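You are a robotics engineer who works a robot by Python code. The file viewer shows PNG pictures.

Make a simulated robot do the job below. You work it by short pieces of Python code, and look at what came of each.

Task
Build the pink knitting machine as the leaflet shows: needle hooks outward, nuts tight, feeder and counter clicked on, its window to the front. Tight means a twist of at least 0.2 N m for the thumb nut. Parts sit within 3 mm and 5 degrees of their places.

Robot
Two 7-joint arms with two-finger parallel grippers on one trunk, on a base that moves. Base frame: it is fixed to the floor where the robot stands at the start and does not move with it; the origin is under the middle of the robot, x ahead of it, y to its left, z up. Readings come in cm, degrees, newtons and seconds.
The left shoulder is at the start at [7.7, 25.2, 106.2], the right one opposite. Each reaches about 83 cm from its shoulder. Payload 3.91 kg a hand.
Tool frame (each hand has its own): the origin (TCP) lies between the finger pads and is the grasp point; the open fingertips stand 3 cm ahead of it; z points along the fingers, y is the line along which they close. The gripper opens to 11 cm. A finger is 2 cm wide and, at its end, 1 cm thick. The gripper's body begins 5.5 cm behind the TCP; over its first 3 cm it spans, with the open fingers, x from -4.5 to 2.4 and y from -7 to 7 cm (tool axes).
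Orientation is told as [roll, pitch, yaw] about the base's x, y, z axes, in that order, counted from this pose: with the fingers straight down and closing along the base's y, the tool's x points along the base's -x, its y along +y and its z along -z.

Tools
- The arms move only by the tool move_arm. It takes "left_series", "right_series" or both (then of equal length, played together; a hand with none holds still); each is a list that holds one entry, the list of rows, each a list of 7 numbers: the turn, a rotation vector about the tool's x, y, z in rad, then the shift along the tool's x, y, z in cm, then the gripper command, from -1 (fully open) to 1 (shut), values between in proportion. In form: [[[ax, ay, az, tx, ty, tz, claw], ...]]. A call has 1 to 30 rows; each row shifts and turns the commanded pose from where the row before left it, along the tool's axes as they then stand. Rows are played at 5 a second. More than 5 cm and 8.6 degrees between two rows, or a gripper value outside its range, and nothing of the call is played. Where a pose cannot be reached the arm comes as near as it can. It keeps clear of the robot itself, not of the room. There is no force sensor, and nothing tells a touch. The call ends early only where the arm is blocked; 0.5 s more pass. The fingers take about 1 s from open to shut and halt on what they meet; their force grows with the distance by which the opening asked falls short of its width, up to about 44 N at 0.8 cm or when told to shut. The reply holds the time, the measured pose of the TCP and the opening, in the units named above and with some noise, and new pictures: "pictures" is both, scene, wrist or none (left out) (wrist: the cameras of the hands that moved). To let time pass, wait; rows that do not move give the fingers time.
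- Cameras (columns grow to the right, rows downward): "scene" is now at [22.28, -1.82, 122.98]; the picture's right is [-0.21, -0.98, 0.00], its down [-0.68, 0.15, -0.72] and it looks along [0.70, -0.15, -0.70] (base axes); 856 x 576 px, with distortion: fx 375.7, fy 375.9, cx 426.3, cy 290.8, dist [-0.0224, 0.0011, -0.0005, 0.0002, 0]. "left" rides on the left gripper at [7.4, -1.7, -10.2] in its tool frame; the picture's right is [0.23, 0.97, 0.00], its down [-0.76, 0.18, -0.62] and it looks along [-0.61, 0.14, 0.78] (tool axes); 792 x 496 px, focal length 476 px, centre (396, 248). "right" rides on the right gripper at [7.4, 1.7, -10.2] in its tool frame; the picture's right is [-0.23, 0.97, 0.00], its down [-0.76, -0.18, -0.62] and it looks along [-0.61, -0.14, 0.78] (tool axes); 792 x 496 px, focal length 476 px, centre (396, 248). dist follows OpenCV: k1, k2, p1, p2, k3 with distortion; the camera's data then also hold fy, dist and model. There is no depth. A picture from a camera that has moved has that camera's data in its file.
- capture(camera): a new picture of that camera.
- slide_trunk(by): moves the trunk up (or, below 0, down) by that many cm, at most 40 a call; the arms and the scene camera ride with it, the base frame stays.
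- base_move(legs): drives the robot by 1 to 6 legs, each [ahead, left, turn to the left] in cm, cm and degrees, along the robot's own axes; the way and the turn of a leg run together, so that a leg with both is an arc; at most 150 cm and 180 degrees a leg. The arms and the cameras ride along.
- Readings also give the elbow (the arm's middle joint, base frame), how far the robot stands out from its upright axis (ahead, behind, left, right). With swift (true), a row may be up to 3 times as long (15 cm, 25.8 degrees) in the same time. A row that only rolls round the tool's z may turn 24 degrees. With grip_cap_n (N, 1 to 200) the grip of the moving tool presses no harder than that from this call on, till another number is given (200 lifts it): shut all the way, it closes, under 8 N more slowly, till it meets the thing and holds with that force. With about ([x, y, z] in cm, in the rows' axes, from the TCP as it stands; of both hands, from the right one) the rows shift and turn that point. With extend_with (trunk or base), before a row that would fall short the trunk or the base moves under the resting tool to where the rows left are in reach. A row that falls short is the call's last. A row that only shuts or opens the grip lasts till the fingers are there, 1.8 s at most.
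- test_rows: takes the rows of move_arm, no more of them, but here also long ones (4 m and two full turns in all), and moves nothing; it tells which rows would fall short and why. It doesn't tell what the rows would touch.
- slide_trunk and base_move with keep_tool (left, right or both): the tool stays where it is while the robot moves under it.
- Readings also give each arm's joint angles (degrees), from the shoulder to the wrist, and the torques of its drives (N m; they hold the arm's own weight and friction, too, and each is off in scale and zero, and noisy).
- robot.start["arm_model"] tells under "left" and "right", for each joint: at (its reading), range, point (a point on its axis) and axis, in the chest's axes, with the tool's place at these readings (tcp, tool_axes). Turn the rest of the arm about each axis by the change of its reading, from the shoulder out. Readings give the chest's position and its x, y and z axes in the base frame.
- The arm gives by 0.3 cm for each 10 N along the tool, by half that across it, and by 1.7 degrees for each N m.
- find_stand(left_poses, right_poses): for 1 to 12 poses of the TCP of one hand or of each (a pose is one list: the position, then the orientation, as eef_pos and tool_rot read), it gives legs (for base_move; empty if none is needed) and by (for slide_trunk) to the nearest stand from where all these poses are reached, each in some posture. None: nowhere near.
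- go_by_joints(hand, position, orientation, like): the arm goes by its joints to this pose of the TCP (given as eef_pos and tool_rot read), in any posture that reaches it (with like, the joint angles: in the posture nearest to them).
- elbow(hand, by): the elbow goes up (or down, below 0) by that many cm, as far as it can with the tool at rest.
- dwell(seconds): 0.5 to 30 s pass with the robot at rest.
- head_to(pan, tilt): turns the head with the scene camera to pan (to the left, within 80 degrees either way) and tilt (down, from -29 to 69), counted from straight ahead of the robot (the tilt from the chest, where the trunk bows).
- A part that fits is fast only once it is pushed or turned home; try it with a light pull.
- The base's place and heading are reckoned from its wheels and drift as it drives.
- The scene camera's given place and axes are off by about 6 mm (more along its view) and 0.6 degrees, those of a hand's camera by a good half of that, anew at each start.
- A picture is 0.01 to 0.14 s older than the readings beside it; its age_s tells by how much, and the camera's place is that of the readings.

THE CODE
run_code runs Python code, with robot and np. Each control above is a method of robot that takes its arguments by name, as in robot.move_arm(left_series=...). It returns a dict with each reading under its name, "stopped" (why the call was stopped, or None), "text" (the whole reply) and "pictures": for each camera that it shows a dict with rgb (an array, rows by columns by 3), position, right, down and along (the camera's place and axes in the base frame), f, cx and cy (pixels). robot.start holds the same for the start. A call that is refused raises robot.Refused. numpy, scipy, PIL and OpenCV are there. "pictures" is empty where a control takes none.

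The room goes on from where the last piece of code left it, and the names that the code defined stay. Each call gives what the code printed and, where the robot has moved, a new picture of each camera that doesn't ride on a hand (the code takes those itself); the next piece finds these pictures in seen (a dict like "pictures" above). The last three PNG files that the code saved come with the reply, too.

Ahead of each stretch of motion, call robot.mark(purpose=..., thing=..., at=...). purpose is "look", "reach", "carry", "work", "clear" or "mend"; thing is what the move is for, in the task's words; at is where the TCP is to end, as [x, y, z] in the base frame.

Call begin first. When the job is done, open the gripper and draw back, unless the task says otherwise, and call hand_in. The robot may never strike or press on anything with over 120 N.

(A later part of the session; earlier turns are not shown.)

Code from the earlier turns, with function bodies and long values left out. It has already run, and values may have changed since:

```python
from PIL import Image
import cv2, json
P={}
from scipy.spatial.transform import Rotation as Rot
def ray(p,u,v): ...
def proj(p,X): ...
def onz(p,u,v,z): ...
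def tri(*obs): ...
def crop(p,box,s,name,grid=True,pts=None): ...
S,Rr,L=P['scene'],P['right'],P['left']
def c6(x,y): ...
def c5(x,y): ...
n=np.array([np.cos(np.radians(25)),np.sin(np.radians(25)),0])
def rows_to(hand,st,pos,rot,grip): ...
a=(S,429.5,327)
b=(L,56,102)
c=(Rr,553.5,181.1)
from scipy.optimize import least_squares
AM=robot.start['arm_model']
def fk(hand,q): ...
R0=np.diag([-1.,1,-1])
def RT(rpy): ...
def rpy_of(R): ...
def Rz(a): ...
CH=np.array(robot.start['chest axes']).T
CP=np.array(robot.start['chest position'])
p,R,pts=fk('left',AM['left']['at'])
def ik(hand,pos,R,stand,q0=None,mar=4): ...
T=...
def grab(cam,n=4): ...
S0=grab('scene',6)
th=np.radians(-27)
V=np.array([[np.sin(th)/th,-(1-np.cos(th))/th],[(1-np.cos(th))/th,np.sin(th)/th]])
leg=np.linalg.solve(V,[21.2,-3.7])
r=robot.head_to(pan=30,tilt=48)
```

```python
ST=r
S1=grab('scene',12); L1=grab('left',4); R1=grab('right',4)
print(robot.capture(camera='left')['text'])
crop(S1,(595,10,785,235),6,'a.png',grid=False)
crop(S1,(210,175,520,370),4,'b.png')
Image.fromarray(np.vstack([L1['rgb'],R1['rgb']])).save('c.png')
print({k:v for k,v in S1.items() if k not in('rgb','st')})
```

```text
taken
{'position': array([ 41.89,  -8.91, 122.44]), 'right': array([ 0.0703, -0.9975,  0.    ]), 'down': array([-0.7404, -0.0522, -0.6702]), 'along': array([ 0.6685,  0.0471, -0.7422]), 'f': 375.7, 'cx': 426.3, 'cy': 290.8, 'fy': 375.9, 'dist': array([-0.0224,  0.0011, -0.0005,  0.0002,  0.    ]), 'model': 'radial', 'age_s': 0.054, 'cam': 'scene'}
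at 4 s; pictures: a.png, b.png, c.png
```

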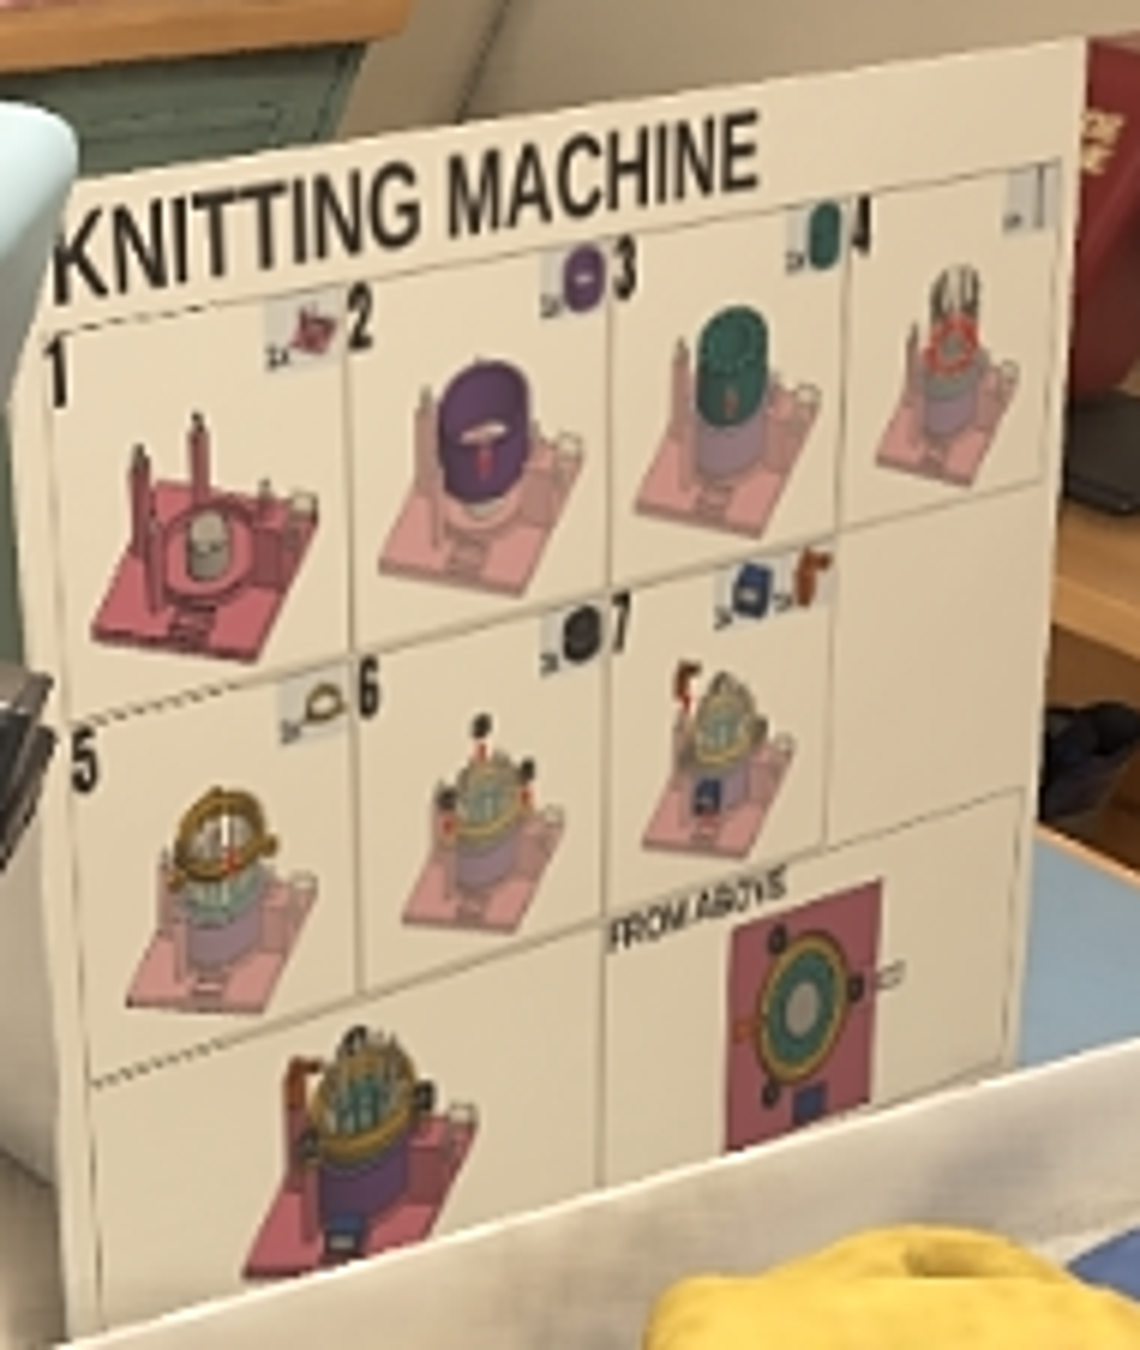

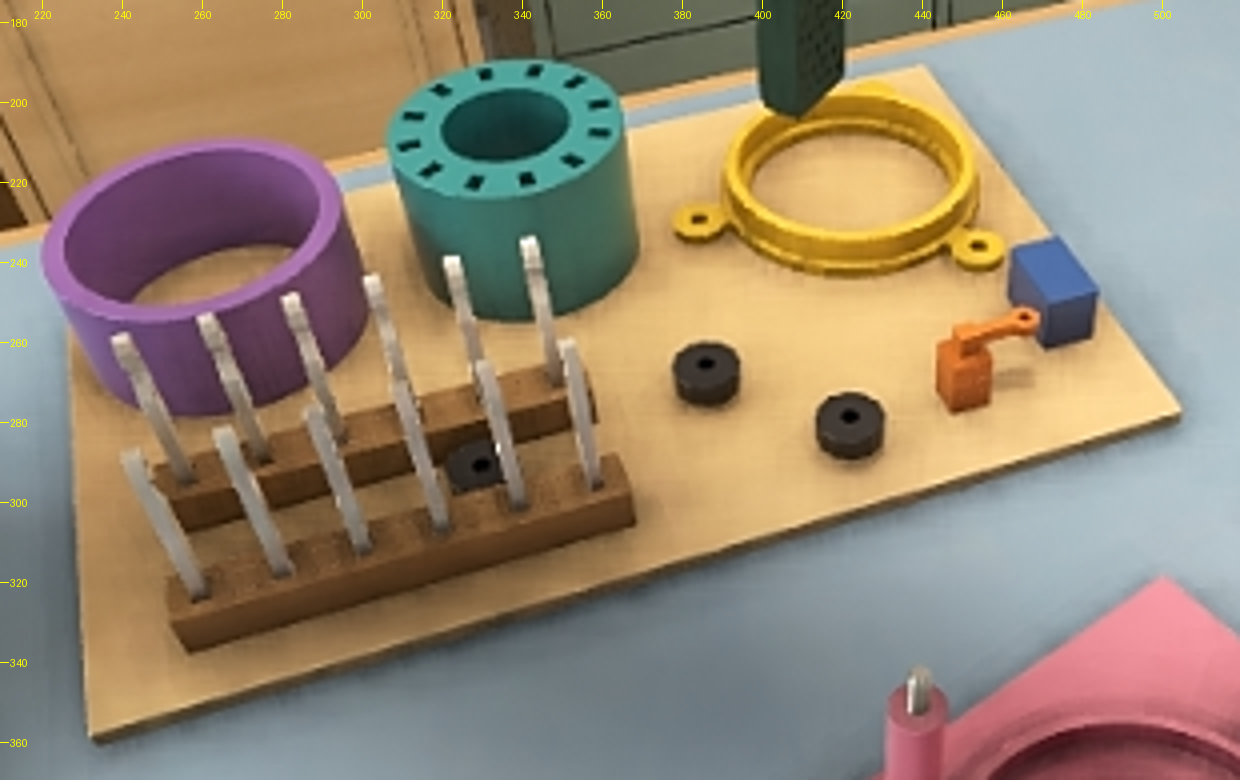

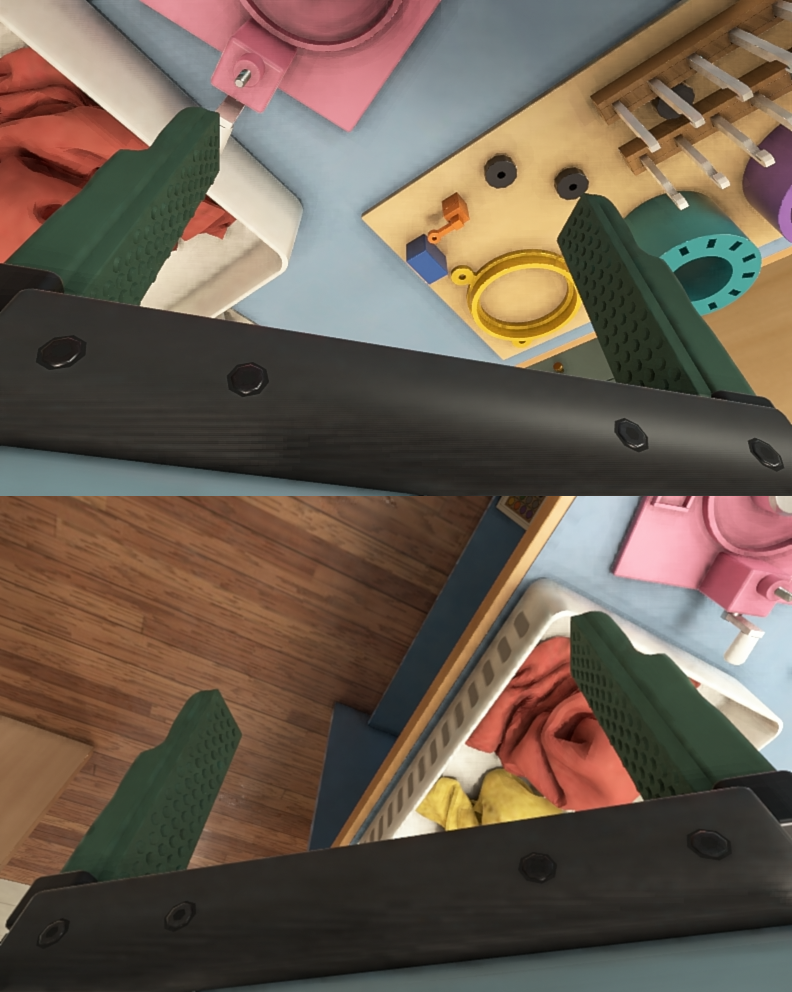

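```python
crop(L1,(580,0,792,330),4,'a.png')
crop(L1,(350,140,610,370),5,'b.png')
src=np.float32([[595+50/6,10+335/6],[595+1062/6,10+158/6],[595+1003/6,10+1060/6],[595+105/6,10+1400/6]])-.5
H=cv2.getPerspectiveTransform(src,np.float32([[0,0],[1400,0],[1400,1050],[0,1050]]))
Image.fromarray(cv2.warpPerspective(S1['rgb'],H,(1400,1080),flags=cv2.INTER_LANCZOS4)).save('c.png')
```

```text
at 4 s; pictures: a.png, b.png, c.png
```

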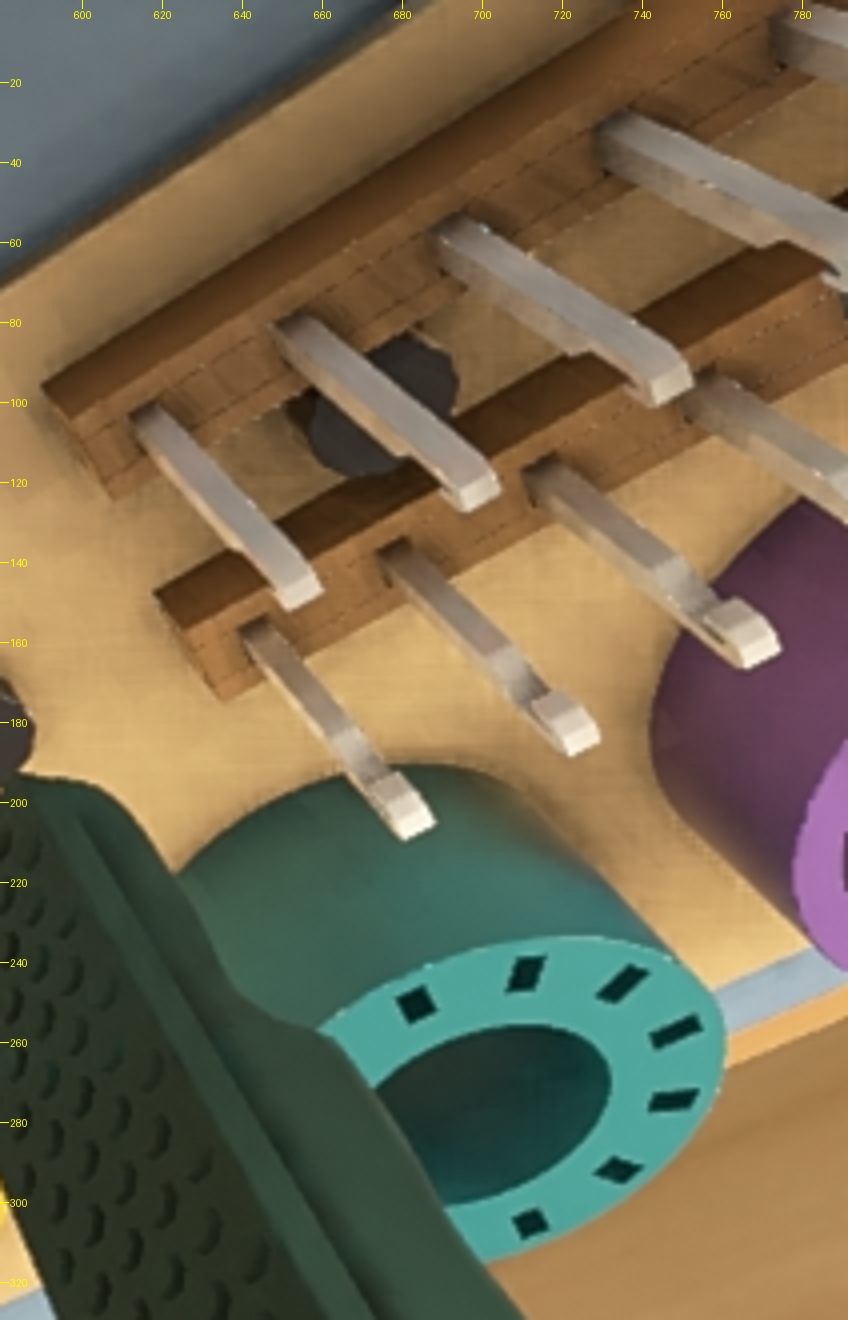

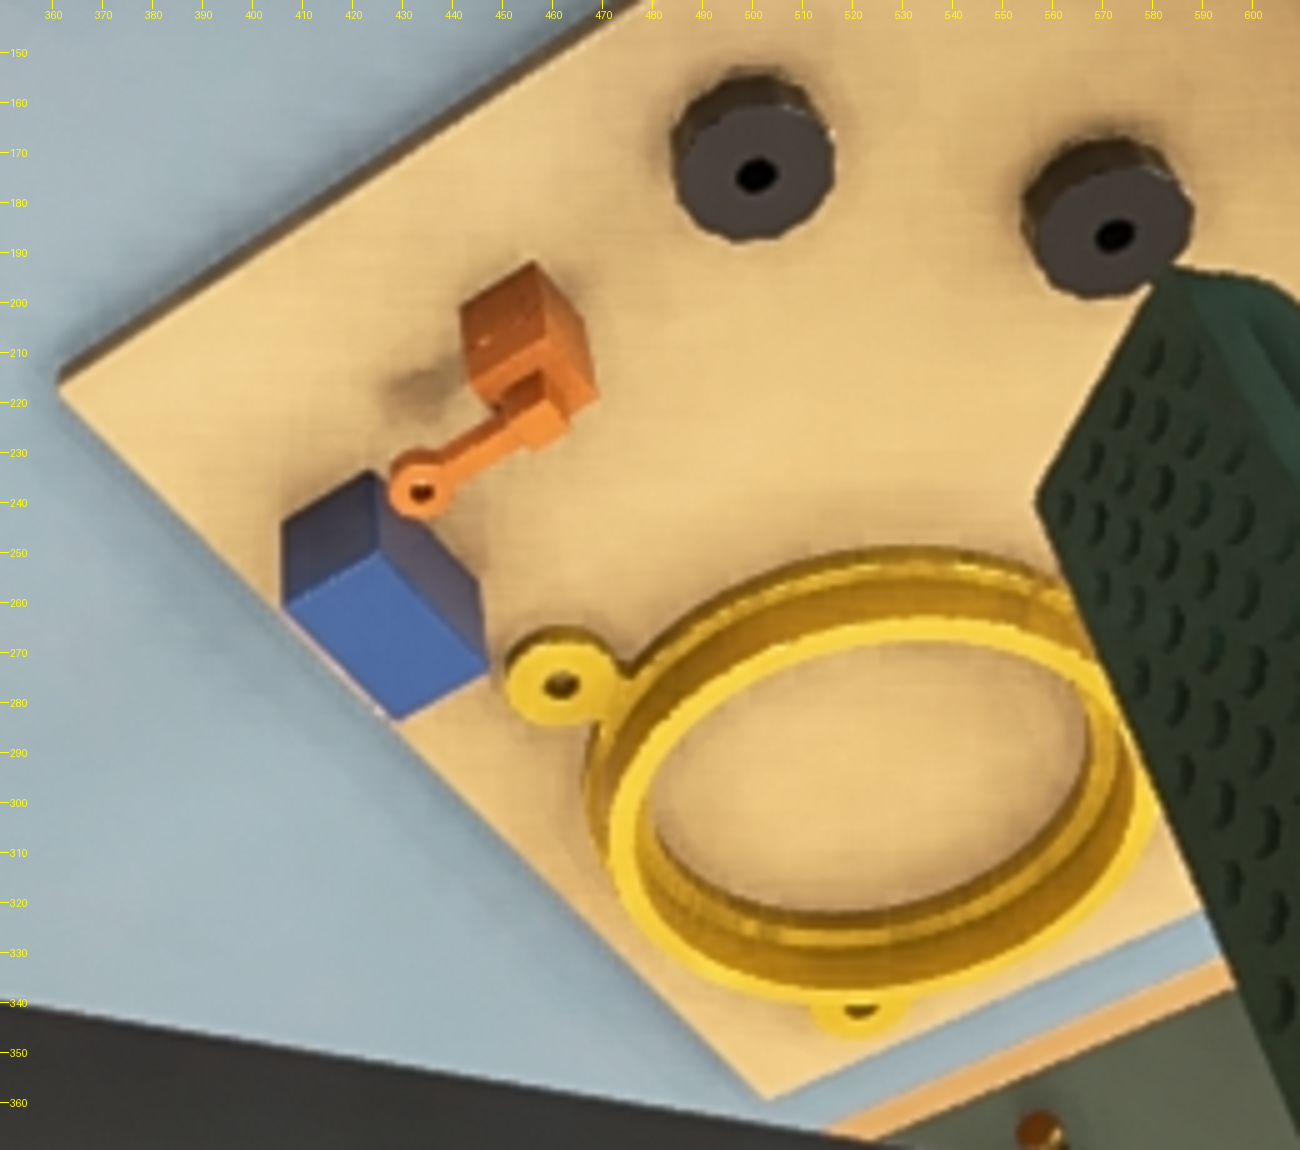

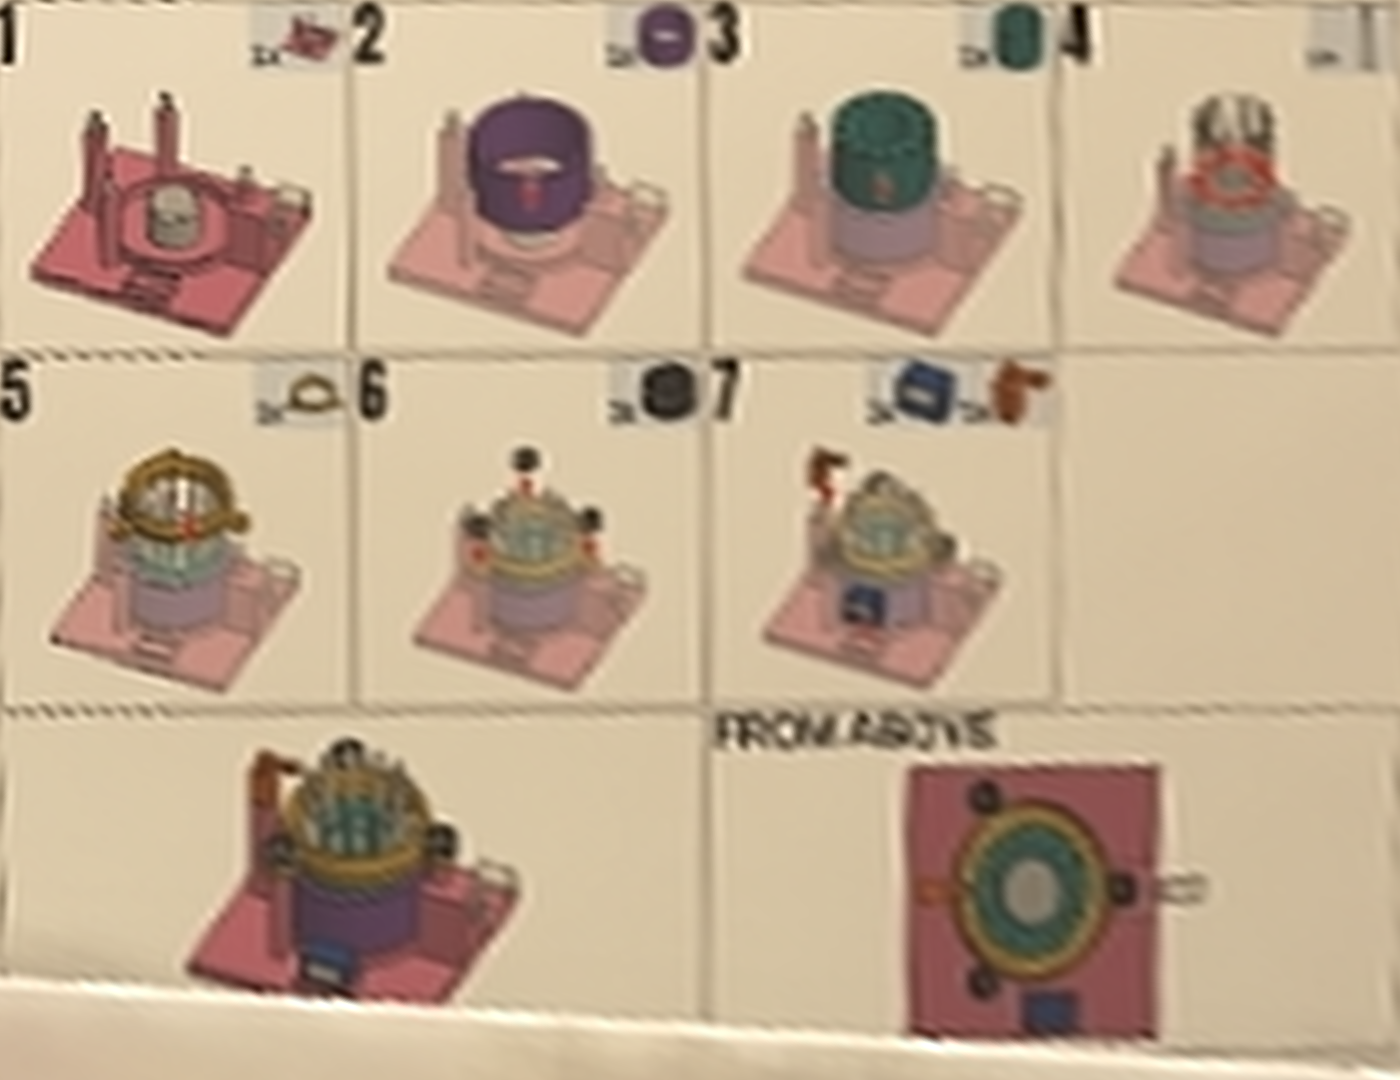

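```python
crop(S1,(380,300,620,545),5,'a.png')
crop(L1,(190,0,450,140),5,'b.png')
crop(R1,(600,0,792,180),6,'c.png')
```

```text
at 4 s; pictures: a.png, b.png, c.png
```

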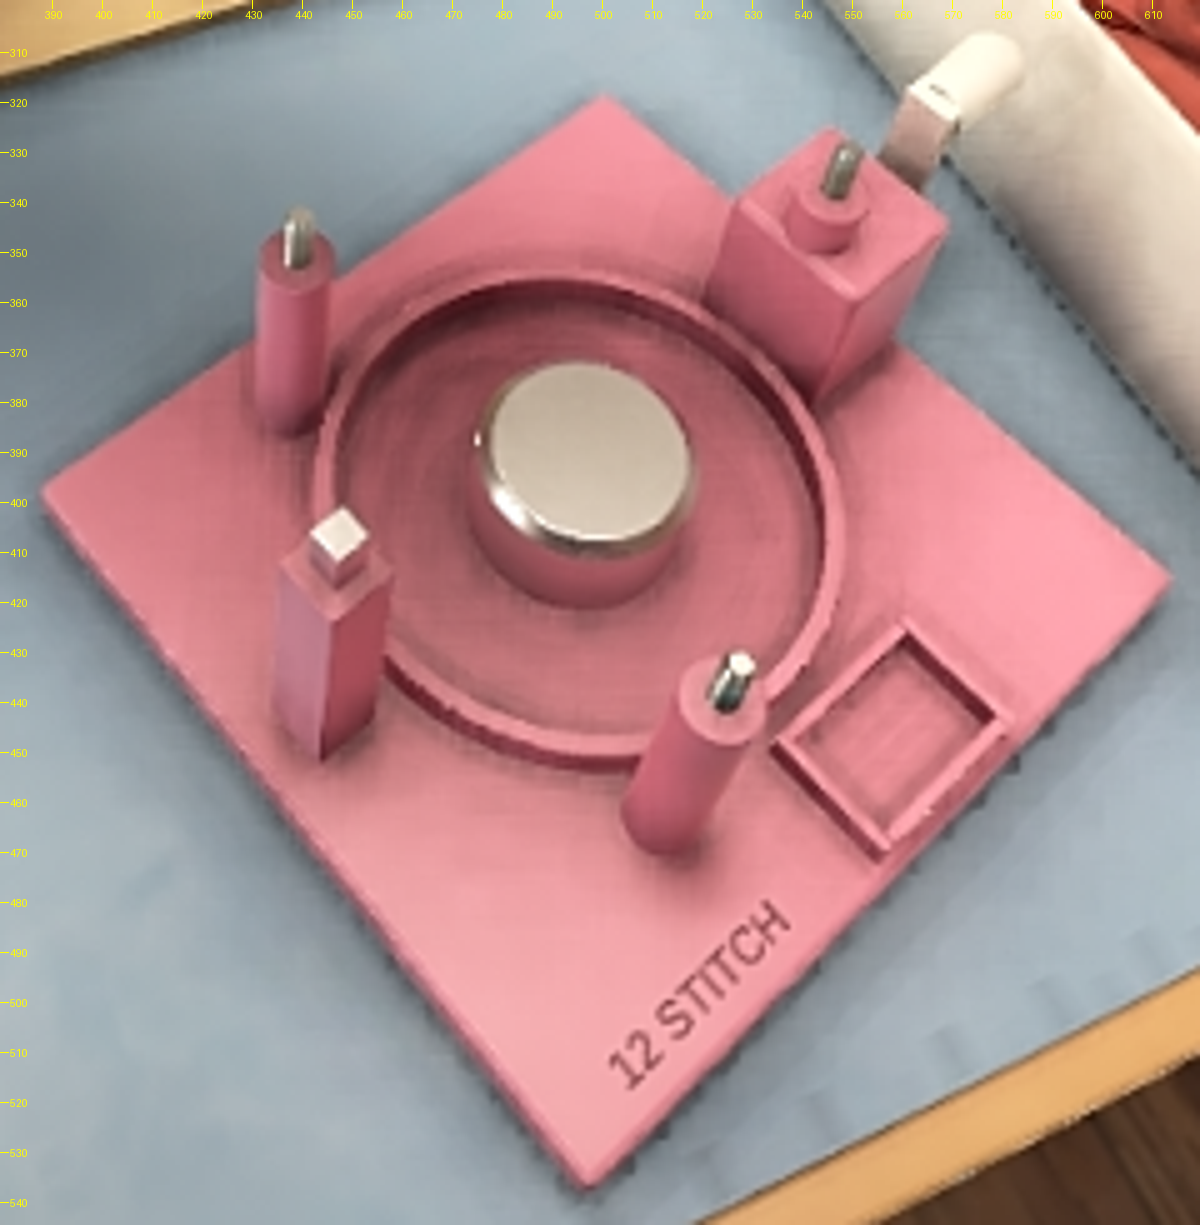

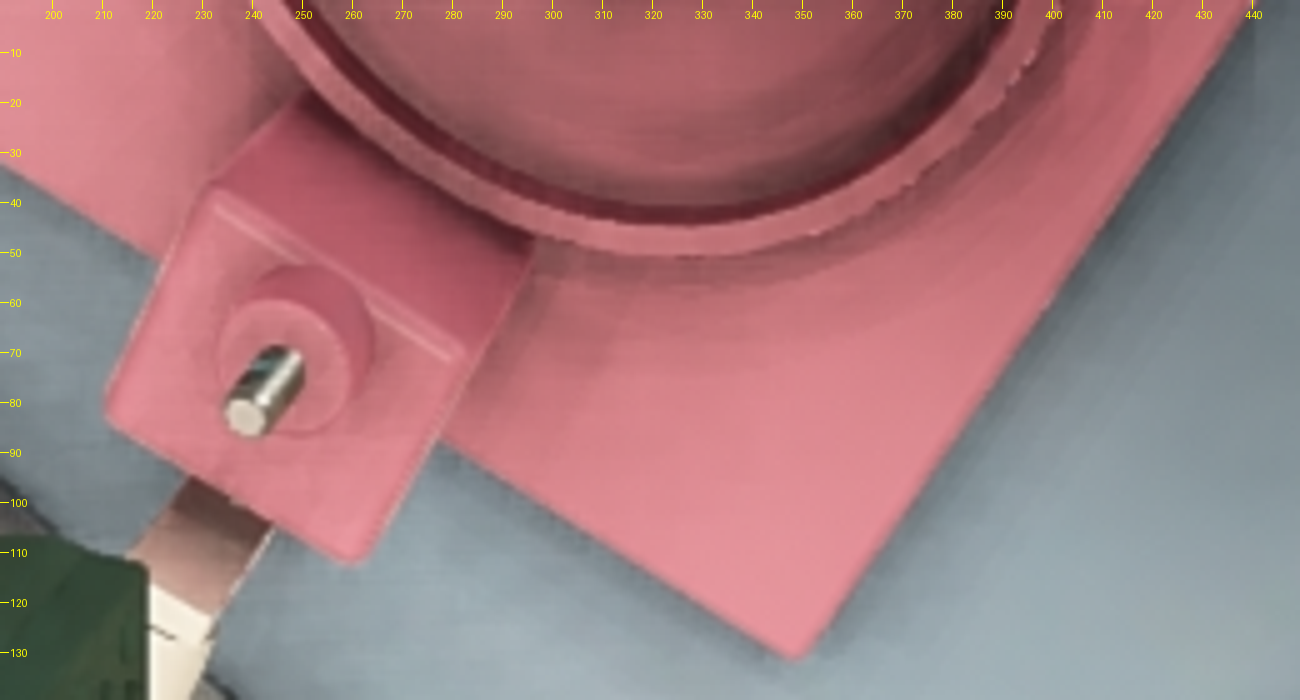

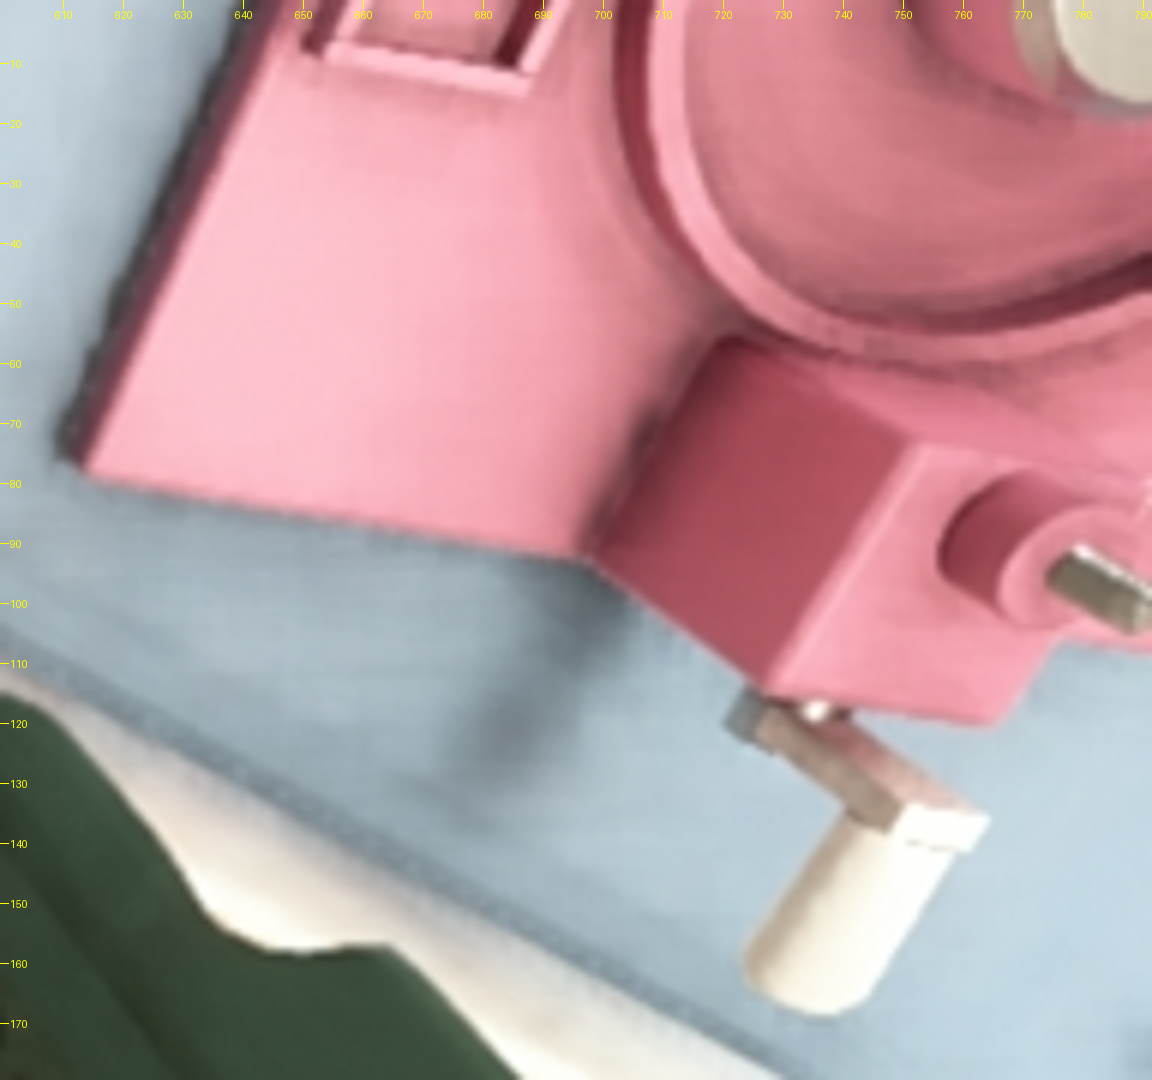

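```python
for c in P: P[c]['cam']=c
VW={'S0':S0,'L0':P['left'],'R0':P['right'],'S1':S1,'L1':L1,'R1':R1}
OBS=[]
def add(view,box,s,**pts):
    for k,(x,y) in pts.items():
        OBS[:]=[o for o in OBS if not(o[0]==view and o[1]==k)]
        OBS.append((view,k,box[0]+x/s-.5,box[1]+y/s-.5))
add('S0',(370,205),6,cFL=(667,955),cFR=(1012,484),cBR=(465,245),cBL=(55,620),studF=(691,470),studB=(248,269),studR=(683,149),sq=(354,441),hub=(526,452),sqfoot=(360,735),gFL=(712,287),gBL=(597,240),gFR=(773,228))
add('R0',(370,110),5,cFL=(630,70),cFR=(70,705),cBR=(640,1020),studB=(1076,896),studR=(506,1072),sq=(1040,648),hub=(686,708),sqfoot=(920,358),gFL=(452,920),gBL=(568,980),gFR=(360,1005))
add('L0',(0,0),4,sqfoot=(226,410))
add('L0',(0,0),1,tFL=(381.5,260))
add('S0',(200,160),5,tFL=(210,753),tFR=(1213,313),tBR=(868,68),nutA=(903,351),nutB=(744,333),earR=(981,205),earL=(690,225),eye=(1051,238),s0=(527,177),s1=(473,187),s2=(421,183),s3=(388,167),s4=(381,144),s5=(402,119),s6=(446,99))
add('S1',(380,300),5,cFL=(588,1186),cFR=(1171,577),cBR=(605,93),cBL=(41,491),studF=(740,664),studB=(300,219),studR=(847,151),sq=(341,535),hub=(589,452),sqfoot=(321,760),gFL=(855,293),gBL=(737,203),gFR=(947,222),gBR=(832,128))
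add('L1',(190,0),5,cBR=(795,662),studR=(246,416),gFL=(212,198),gBL=(460,357),gFR=(103,413),gBR=(355,567))
add('R1',(600,0),6,cFR=(85,474),gFL=(920,447),gFR=(770,695),gBR=(993,725))
add('S1',(210,175),4,nutA=(850,416),nutB=(706,364),nutC=(481,465),earR=(979,246),earL=(698,219),eye=(1024,318),tFR=(1180,411),tBR=(922,65),tFL=(91,737),kFL=(1008,247),kFR=(1059,237),kNR=(1097,290),kNL=(1044,302),s0=(528,179),s1=(475,182),s2=(430,168),s3=(408,146),s4=(413,116),s5=(441,90),s6=(486,74),s7=(535,70),s8=(575,81),s9=(599,104),s10=(599,132),s11=(572,161))
add('L1',(350,140),5,nutA=(757,175),nutB=(1114,235),earR=(562,685),eye=(422,492),tFR=(58,388),tBR=(768,1100),kNR=(283,604),kNL=(378,549),kFL=(490,668),kFR=(398,721))
add('L1',(580,0),4,s0=(417,1003),s1=(527,973),s2=(622,983),s3=(676,1031),s4=(674,1101),s5=(617,1170),s6=(531,1222))
CAL={c:np.zeros(6) for c in('scene','left','right')}
def cor(p,cal=None,extra=None):
    cal=CAL[p['cam']] if cal is None else cal
    A=np.stack([p['right'],p['down'],p['along']],1); U,_,Vt=np.linalg.svd(A); A=U@Vt
    pos=p['position']+A@cal[3:]; A=A@Rot.from_rotvec(cal[:3]).as_matrix()
    if extra is not None:
        W=Rot.from_rotvec(extra[:3]).as_matrix(); A=W@A; pos=pos+extra[3:]
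    q=dict(p); q.update(position=pos,right=A[:,0],down=A[:,1],along=A[:,2]); return q
PT={}; EX={}
def BA(show=True):
    names=sorted({o[1] for o in OBS if sum(x[1]==o[1] for x in OBS)>1}); obs=[o for o in OBS if o[1] in names]
    vs=sorted({o[0] for o in obs}); cams=['scene','left','right']
    X0=[PT[k] if k in PT else tri(*[(cor(VW[o[0]]),o[2],o[3]) for o in obs if o[1]==k])[0] for k in names]
    x0=np.r_[np.concatenate([CAL[c] for c in cams]),np.zeros(3),np.zeros(6*len(vs)),np.ravel(X0)]
    byv={v:([names.index(o[1]) for o in obs if o[0]==v],np.array([o[2:] for o in obs if o[0]==v])) for v in vs}
    def views(x):
        out={}
        for i,v in enumerate(vs):
            p=VW[v]; q=cor(p,x[6*cams.index(p['cam']):][:6],x[21+6*i:27+6*i])
            if v in('S0','L0','R0'):
                W=Rz(x[20]); q.update(position=W@q['position']+[x[18],x[19],0],right=W@q['right'],down=W@q['down'],along=W@q['along'])
            out[v]=q
        return out
    def f(x):
        X=x[21+6*len(vs):].reshape(-1,3); Q=views(x)
        r=[((proj(Q[v],X[byv[v][0]])-byv[v][1])/0.5).ravel() for v in vs]
        r+=[x[0:3]/.007,x[3:6]/.45,x[6:9]/.004,x[9:12]/.25,x[12:15]/.004,x[15:18]/.25,x[18:21]/[1,1,1]]
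        e=x[21:21+6*len(vs)].reshape(-1,6); r+=[(e[:,:3]/.001).ravel(),(e[:,3:]/.03).ravel()]
        return np.concatenate(r)
    s=least_squares(f,x0,loss='soft_l1',f_scale=2.,x_scale='jac'); x=s.x
    for i,c in enumerate(cams): CAL[c]=x[6*i:6*i+6]
    X=x[21+6*len(vs):].reshape(-1,3); Q=views(x)
    C=np.linalg.pinv(s.jac.T@s.jac); sd=np.sqrt(np.diag(C))
    for i,v in enumerate(vs): EX[v]=x[21+6*i:27+6*i]
    for i,k in enumerate(names): PT[k]=X[i]
    if show:
        for i,c in enumerate(cams): print(c,np.degrees(CAL[c][:3]).round(2),CAL[c][3:].round(2),'sd',np.degrees(sd[6*i:6*i+3]).round(2),sd[6*i+3:6*i+6].round(2))
        print('odo',x[18:21].round(2))
        for v in vs:
            e=proj(Q[v],X[byv[v][0]])-byv[v][1]; print(v,'rms',np.sqrt((e**2).mean()).round(2),[(names[j],e[m].round(1).tolist()) for m,j in enumerate(byv[v][0]) if np.abs(e[m]).max()>1.2])
        if show>1:
            for i,k in enumerate(names): print(k,X[i].round(2),sd[21+6*len(vs)+3*i:][:3].round(2))
    return Q
Q=BA(2)
```

```text
scene [0.41 0.29 0.21] [-0.05  0.1   1.63] sd [0.17 0.21 0.17] [0.19 0.2  0.19]
left [-0.13 -0.17 -0.27] [-0.22  0.13  0.06] sd [0.18 0.18 0.17] [0.18 0.19 0.21]
right [ 0.06  0.05 -0.19] [-0.03 -0.08 -0.36] sd [0.17 0.19 0.17] [0.2  0.19 0.2 ]
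odo [-0.35  0.1   0.31]
L0 rms 0.1 []
L1 rms 0.16 []
R0 rms 0.23 []
R1 rms 0.51 [('gFR', [-0.1, -1.2])]
S0 rms 0.28 []
S1 rms 0.26 []
cBL [62.92 -3.08 80.5 ] [0.29 0.18 0.47]
cBR [ 75.37 -16.94  80.88] [0.36 0.16 0.41]
cFL [ 49.69 -14.89  80.88] [0.16 0.13 0.42]
cFR [ 62.32 -28.76  80.74] [0.25 0.19 0.4 ]
earL [93.1   1.57 81.22] [0.79 0.28 0.59]
earR [ 92.12 -10.35  81.21] [0.59 0.2  0.48]
eye [ 84.97 -11.99  83.68] [0.47 0.18 0.42]
gBL [ 68.44 -18.75  85.8 ] [0.29 0.15 0.36]
gBR [ 70.72 -21.16  85.74] [0.31 0.16 0.36]
gFL [ 66.03 -20.97  85.81] [0.27 0.15 0.35]
gFR [ 68.13 -23.41  85.85] [0.29 0.17 0.35]
hub [ 63.08 -15.34  83.63] [0.26 0.14 0.4 ]
kFL [ 89.39 -11.48  83.42] [0.65 0.19 0.58]
kFR [ 90.83 -13.44  82.87] [0.7  0.2  0.62]
kNL [ 86.24 -12.93  83.42] [0.57 0.19 0.54]
kNR [ 87.22 -14.85  83.28] [0.59 0.2  0.56]
nutA [81.06 -5.76 82.05] [0.42 0.19 0.42]
nutB [83.47 -0.15 82.03] [0.45 0.23 0.43]
s0 [87.67  6.76 87.1 ] [0.49 0.29 0.4 ]
s1 [87.33  8.67 87.13] [0.49 0.31 0.4 ]
s2 [88.03 10.51 87.09] [0.5  0.33 0.4 ]
s3 [89.57 11.81 87.03] [0.51 0.34 0.4 ]
s4 [91.56 12.21 86.99] [0.54 0.35 0.41]
s5 [93.45 11.56 86.93] [0.57 0.35 0.41]
s6 [94.44  9.95 87.13] [0.59 0.34 0.42]
sq [58.01 -9.78 89.54] [0.21 0.14 0.34]
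sqfoot [57.03 -9.73 81.11] [0.21 0.14 0.39]
studB [65.24 -8.78 88.78] [0.28 0.15 0.36]
studF [ 56.36 -16.81  88.84] [0.21 0.15 0.37]
studR [ 67.71 -20.41  88.88] [0.28 0.16 0.33]
tBR [106.91  -7.43  80.35] [0.96 0.25 0.62]
tFL [66.87 17.32 80.43] [0.32 0.33 0.44]
tFR [ 83.88 -18.27  80.19] [0.47 0.19 0.46]
at 4 s; pictures: none, as the robot has not moved
```

```python
import inspect
from scipy.ndimage import map_coordinates, gaussian_filter
add('S1',(210,175),4,n5=(567,345),n4=(484,366),f5=(529,242),f4=(452,262),f3=(373,281),f2=(290,299),f1=(207,319),f0=(122,341),n0=(133,457),n1=(224,434),n2=(313,412),n5b=(594,484),n4b=(518,504),n3b=(441,526),n2b=(363,549),f5b=(553,380))
add('L1',(580,0),4,n5=(298,597),n4=(477,496),n3=(666,385),f5=(413,823),f4=(578,740),f3=(755,650),n5b=(148,412),n4b=(293,326),n3b=(454,230),n2b=(617,130),f5b=(258,630))
Q=BA(0)
for k in 'n5 n4 f5 f4 f3 n5b n4b n3b n2b f5b'.split(): print(k,PT[k].round(2))
def edges(p,X,T,rng=3.,thr=6.):
    """X: 3D points, T: 3D tangents. returns found px, normals, strength"""
    if 'sm' not in p: p['sm']=gaussian_filter(p['rgb'].astype(float),(.6,.6,0))
    a=proj(p,X); t=proj(p,X+.01*T)-a; t/=np.linalg.norm(t,axis=1)[:,None]; nn=np.stack([-t[:,1],t[:,0]],1)
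    s=np.arange(-rng-1,rng+1.01,.25); pr=0
    for w in(-1,0,1):
        g=a[:,None]+s[None,:,None]*nn[:,None]+w*t[:,None]
        pr=pr+np.stack([map_coordinates(p['sm'][...,c],[g[...,1],g[...,0]],order=1,mode='nearest') for c in range(3)],-1)/3
    G=np.linalg.norm(pr[:,4:]-pr[:,:-4],axis=2); s=s[2:-2]; G=gaussian_filter(G,(0,1.))
    i=G.argmax(1); ok=(i>0)&(i<len(s)-1); i=np.clip(i,1,len(s)-2); k=np.arange(len(i))
    d=(G[k,i-1]-G[k,i+1])/(2*(G[k,i-1]-2*G[k,i]+G[k,i+1])-1e-9)
    H,W=p['rgb'].shape[:2]
    ok&=(G[k,i]>thr)&(a[:,0]>4)&(a[:,0]<W-5)&(a[:,1]>4)&(a[:,1]<H-5)
    return a+(s[i]+.25*np.clip(d,-1,1))[:,None]*nn, nn, ok
def circ(c,r,ang):
    a=np.radians(ang); return np.stack([c[0]+r*np.cos(a),c[1]+r*np.sin(a),c[2]+0*a],1), np.stack([-np.sin(a),np.cos(a),0*a],1)
def fitcurves(model,x0,sig,rngs=(4,2.5,1.5),thr=6,show=True):
    """model(x)-> list of (view,X,T)"""
    x0=np.array(x0,float); x=x0.copy(); sig=np.array(sig,float)
    for rg in rngs:
        E=[edges(p,X,T,rg,thr) for p,X,T in model(x)]
        def f(x):
            return np.concatenate([(((proj(p,X)-e)*nn).sum(1))[ok] for (p,X,T),(e,nn,ok) in zip(model(x),E)]+[(x-x0)/sig*.5])
        s=least_squares(f,x,loss='cauchy',f_scale=.4); x=s.x
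    if show: print(x.round(3),'n',[int(e[2].sum()) for e in E],'med',np.median(np.abs(s.fun)).round(2))
    return x
def overlay(p,curves,box,s,name):
    crop(p,box,s,name,pts=np.vstack([proj(p,X) for X in curves]))
A=np.arange(0,360,5.)
def b4(x,y): return 210+x/4-.5,175+y/4-.5
for z in (84.5,85,85.5):
    pts=np.array([onz(Q['S1'],*b4(*q),z) for q in [(42,255),(130,157),(230,138),(341,195),(280,285),(150,320)]])
    a=np.linalg.lstsq(np.c_[2*pts[:,:2],np.ones(6)],(pts[:,:2]**2).sum(1),rcond=None)[0]; print(z,a[:2],np.sqrt(a[2]+a[:2]@a[:2]))
def mp(x):
    return [(Q[v],*circ([x[0],x[1],z],r,an)) for v in('S1','S0','L1') for z,r,an in((x[2],x[3],A),(x[2],x[4],A),(x[5],x[3],np.arange(150,280,5.)),(x[5],x[4],np.arange(-10,70,5.)))]
xp=fitcurves(mp,[*a[:2],85.4,4.8,4.2,80.4],[1]*6)
def mt(x):
    return [(Q[v],*circ([x[0],x[1],z],r,an)) for v in('S1','S0','L1') for z,r,an in((x[2],x[3],A),(x[2],x[4],A),(x[5],x[3],np.arange(130,280,5.)))]
xt=fitcurves(mt,[91,8.5,87.05,4.5,2.4,80.4],[1]*6)
overlay(Q['S1'],[m[1] for m in mp(xp)[:4]+mt(xt)[:3]],(210,175,380,290),7,'a.png')
def ms(x):
    return [(Q[v],*circ([x[0],x[1],z],r,an)) for v in('S1','S0','L1','R0','R1') for z,r,an in((x[2],x[3],A),(x[2],x[4],A),(x[5],x[6],A))]
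xs=fitcurves(ms,[63.08,-15.34,81.5,5.65,5.3,83.63,2.1],[1]*7,rngs=(2,1.5,1.5))
overlay(Q['S1'],[m[1] for m in ms(xs)[:3]],(420,330,570,470),7,'b.png')
```

```text
n5 [77.33  2.97 88.52]
n4 [76.11  5.35 88.62]
f5 [81.85  5.11 88.91]
f4 [80.81  7.53 88.8 ]
f3 [79.63  9.87 88.86]
n5b [76.62  2.7  82.65]
n4b [75.66  5.13 82.49]
n3b [74.55  7.57 82.49]
n2b [73.52 10.   82.33]
f5b [81.65  5.1  82.52]
84.5 [87.51272516 20.35277085] 5.67593610717817
85 [86.9047083  19.95601021] 5.598567883042255
85.5 [86.29669143 19.55924958] 5.521199658905349
[86.15  19.483 85.596  4.66   4.66  80.614] n [72, 72, 10, 16, 58, 58, 8, 11, 0, 0, 3, 0] med 0.11
[91.274  8.44  86.946  4.606  2.489 80.752] n [59, 72, 28, 62, 70, 21, 46, 50, 20] med 0.15
[ 63.129 -15.33   81.22    5.695   5.381  83.68    2.135] n [62, 35, 70, 47, 50, 56, 21, 16, 0, 47, 47, 65, 15, 15, 8] med 0.41
at 4 s; pictures: a.png, b.png
```

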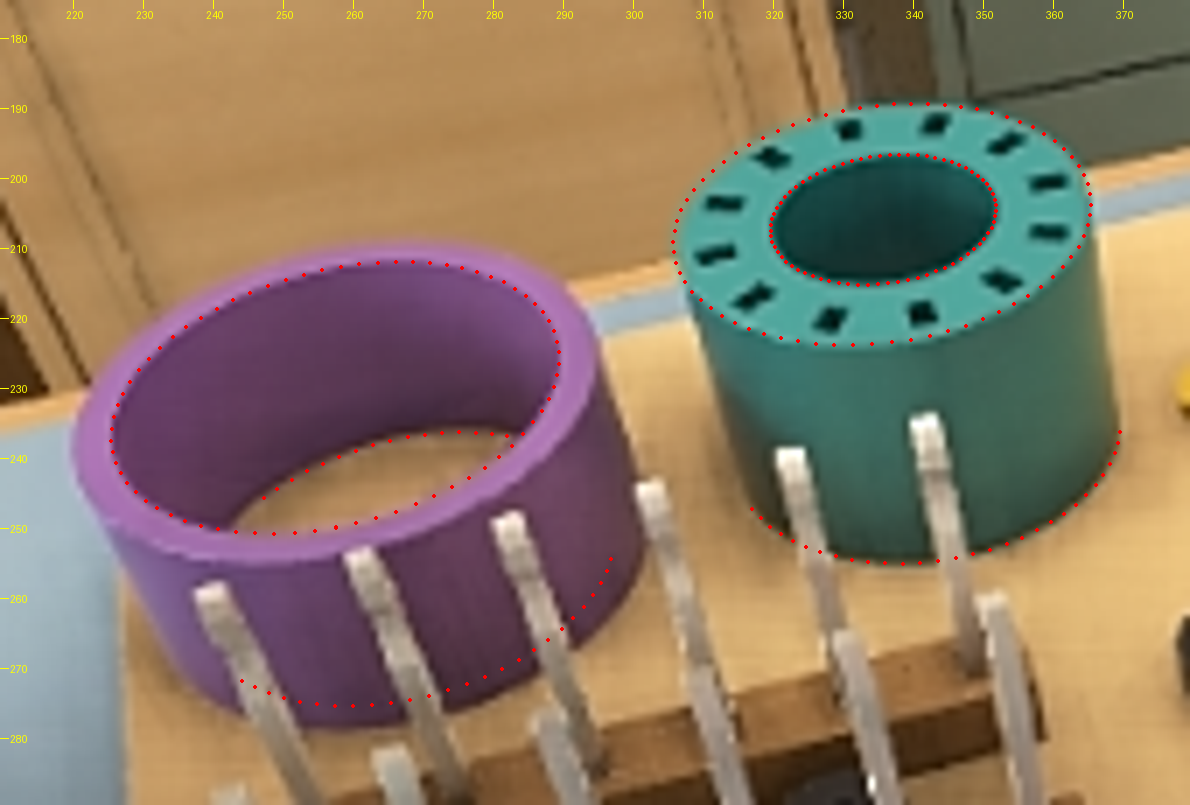

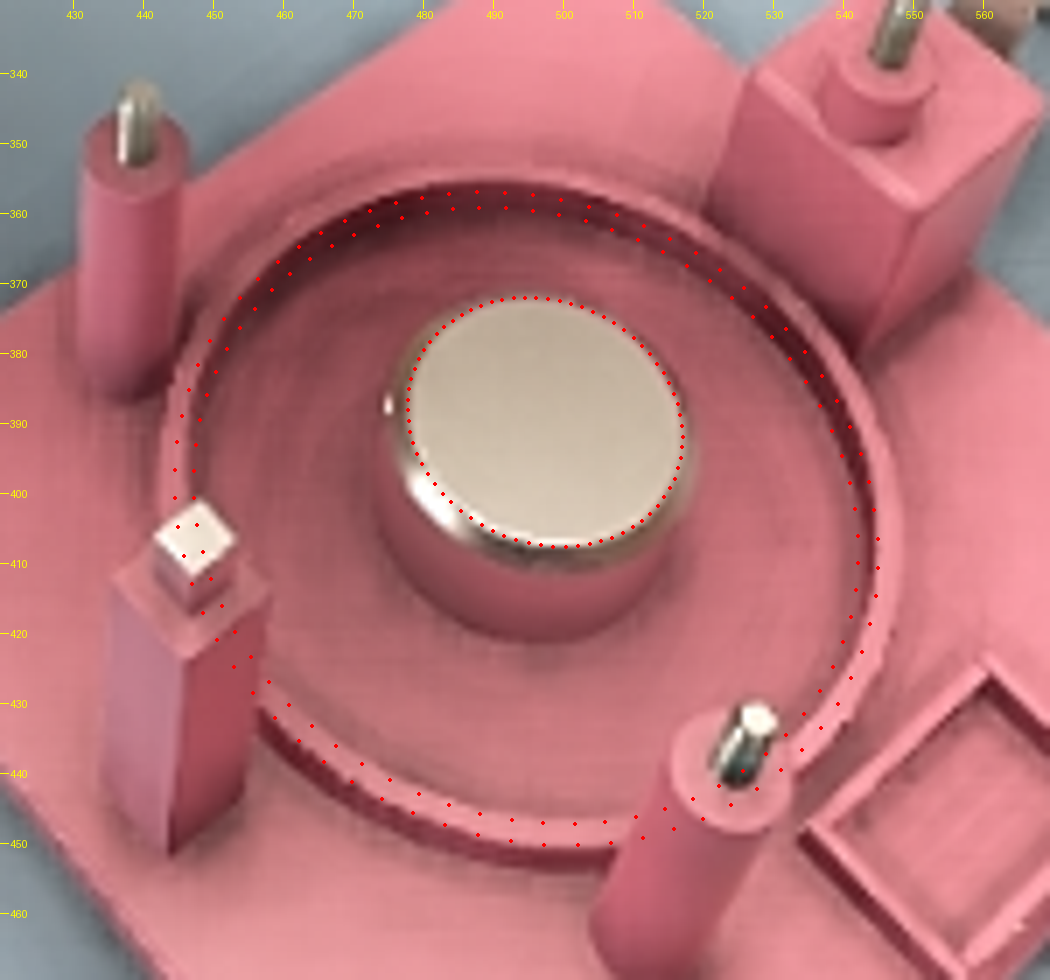

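```python
xp=fitcurves(mp,[86.15,19.48,85.6,5.4,4.66,80.6],[1]*6,rngs=(1.5,1.5))
def ms(x):
    return [(Q[v],*circ([x[0],x[1],z],r,an)) for v in('S1','S0','L1','R0','R1') for z,r,an in((x[2],x[3],A),(x[2],x[4],A),(x[5],x[6],A))]
xs=fitcurves(ms,[63.12,-15.34,81.6,5.85,5.48,83.68,2.13],[1]*7,rngs=(1.2,1.2,1.2))
overlay(Q['S1'],[m[1] for m in ms(xs)[:3]],(420,330,570,470),7,'b.png')
for k in 'n0 n1 n2 f0 f1 f2'.split():
    o=[o for o in OBS if o[1]==k][0]; print(k,onz(Q['S1'],o[2],o[3],88.8).round(2))
print(ST['left_eef_pos'])
r=robot.test_rows(left_series=[[[0,0,0,0,0,0,-1]]]); print(r)
```

```text
[86.1   19.46  85.617  5.471  4.651 80.693] n [66, 72, 22, 16, 39, 57, 20, 13, 10, 0, 11, 0] med 0.13
[ 63.063 -15.319  81.706   5.764   5.605  83.768   2.13 ] n [45, 61, 72, 54, 52, 52, 0, 22, 0, 59, 43, 70, 6, 13, 8] med 0.36
n0 [71.41 14.69 88.8 ]
n1 [72.5  12.32 88.8 ]
n2 [73.58  9.94 88.8 ]
f0 [76.28 17.02 88.8 ]
f1 [77.47 14.68 88.8 ]
f2 [78.6  12.31 88.8 ]
[67.82, -10.9, 105.68]
{'stopped': None, 'text': 'every row is in reach', 'every row is in reach': '', 'pictures': {}}
at 4 s; pictures: scene, b.png
```

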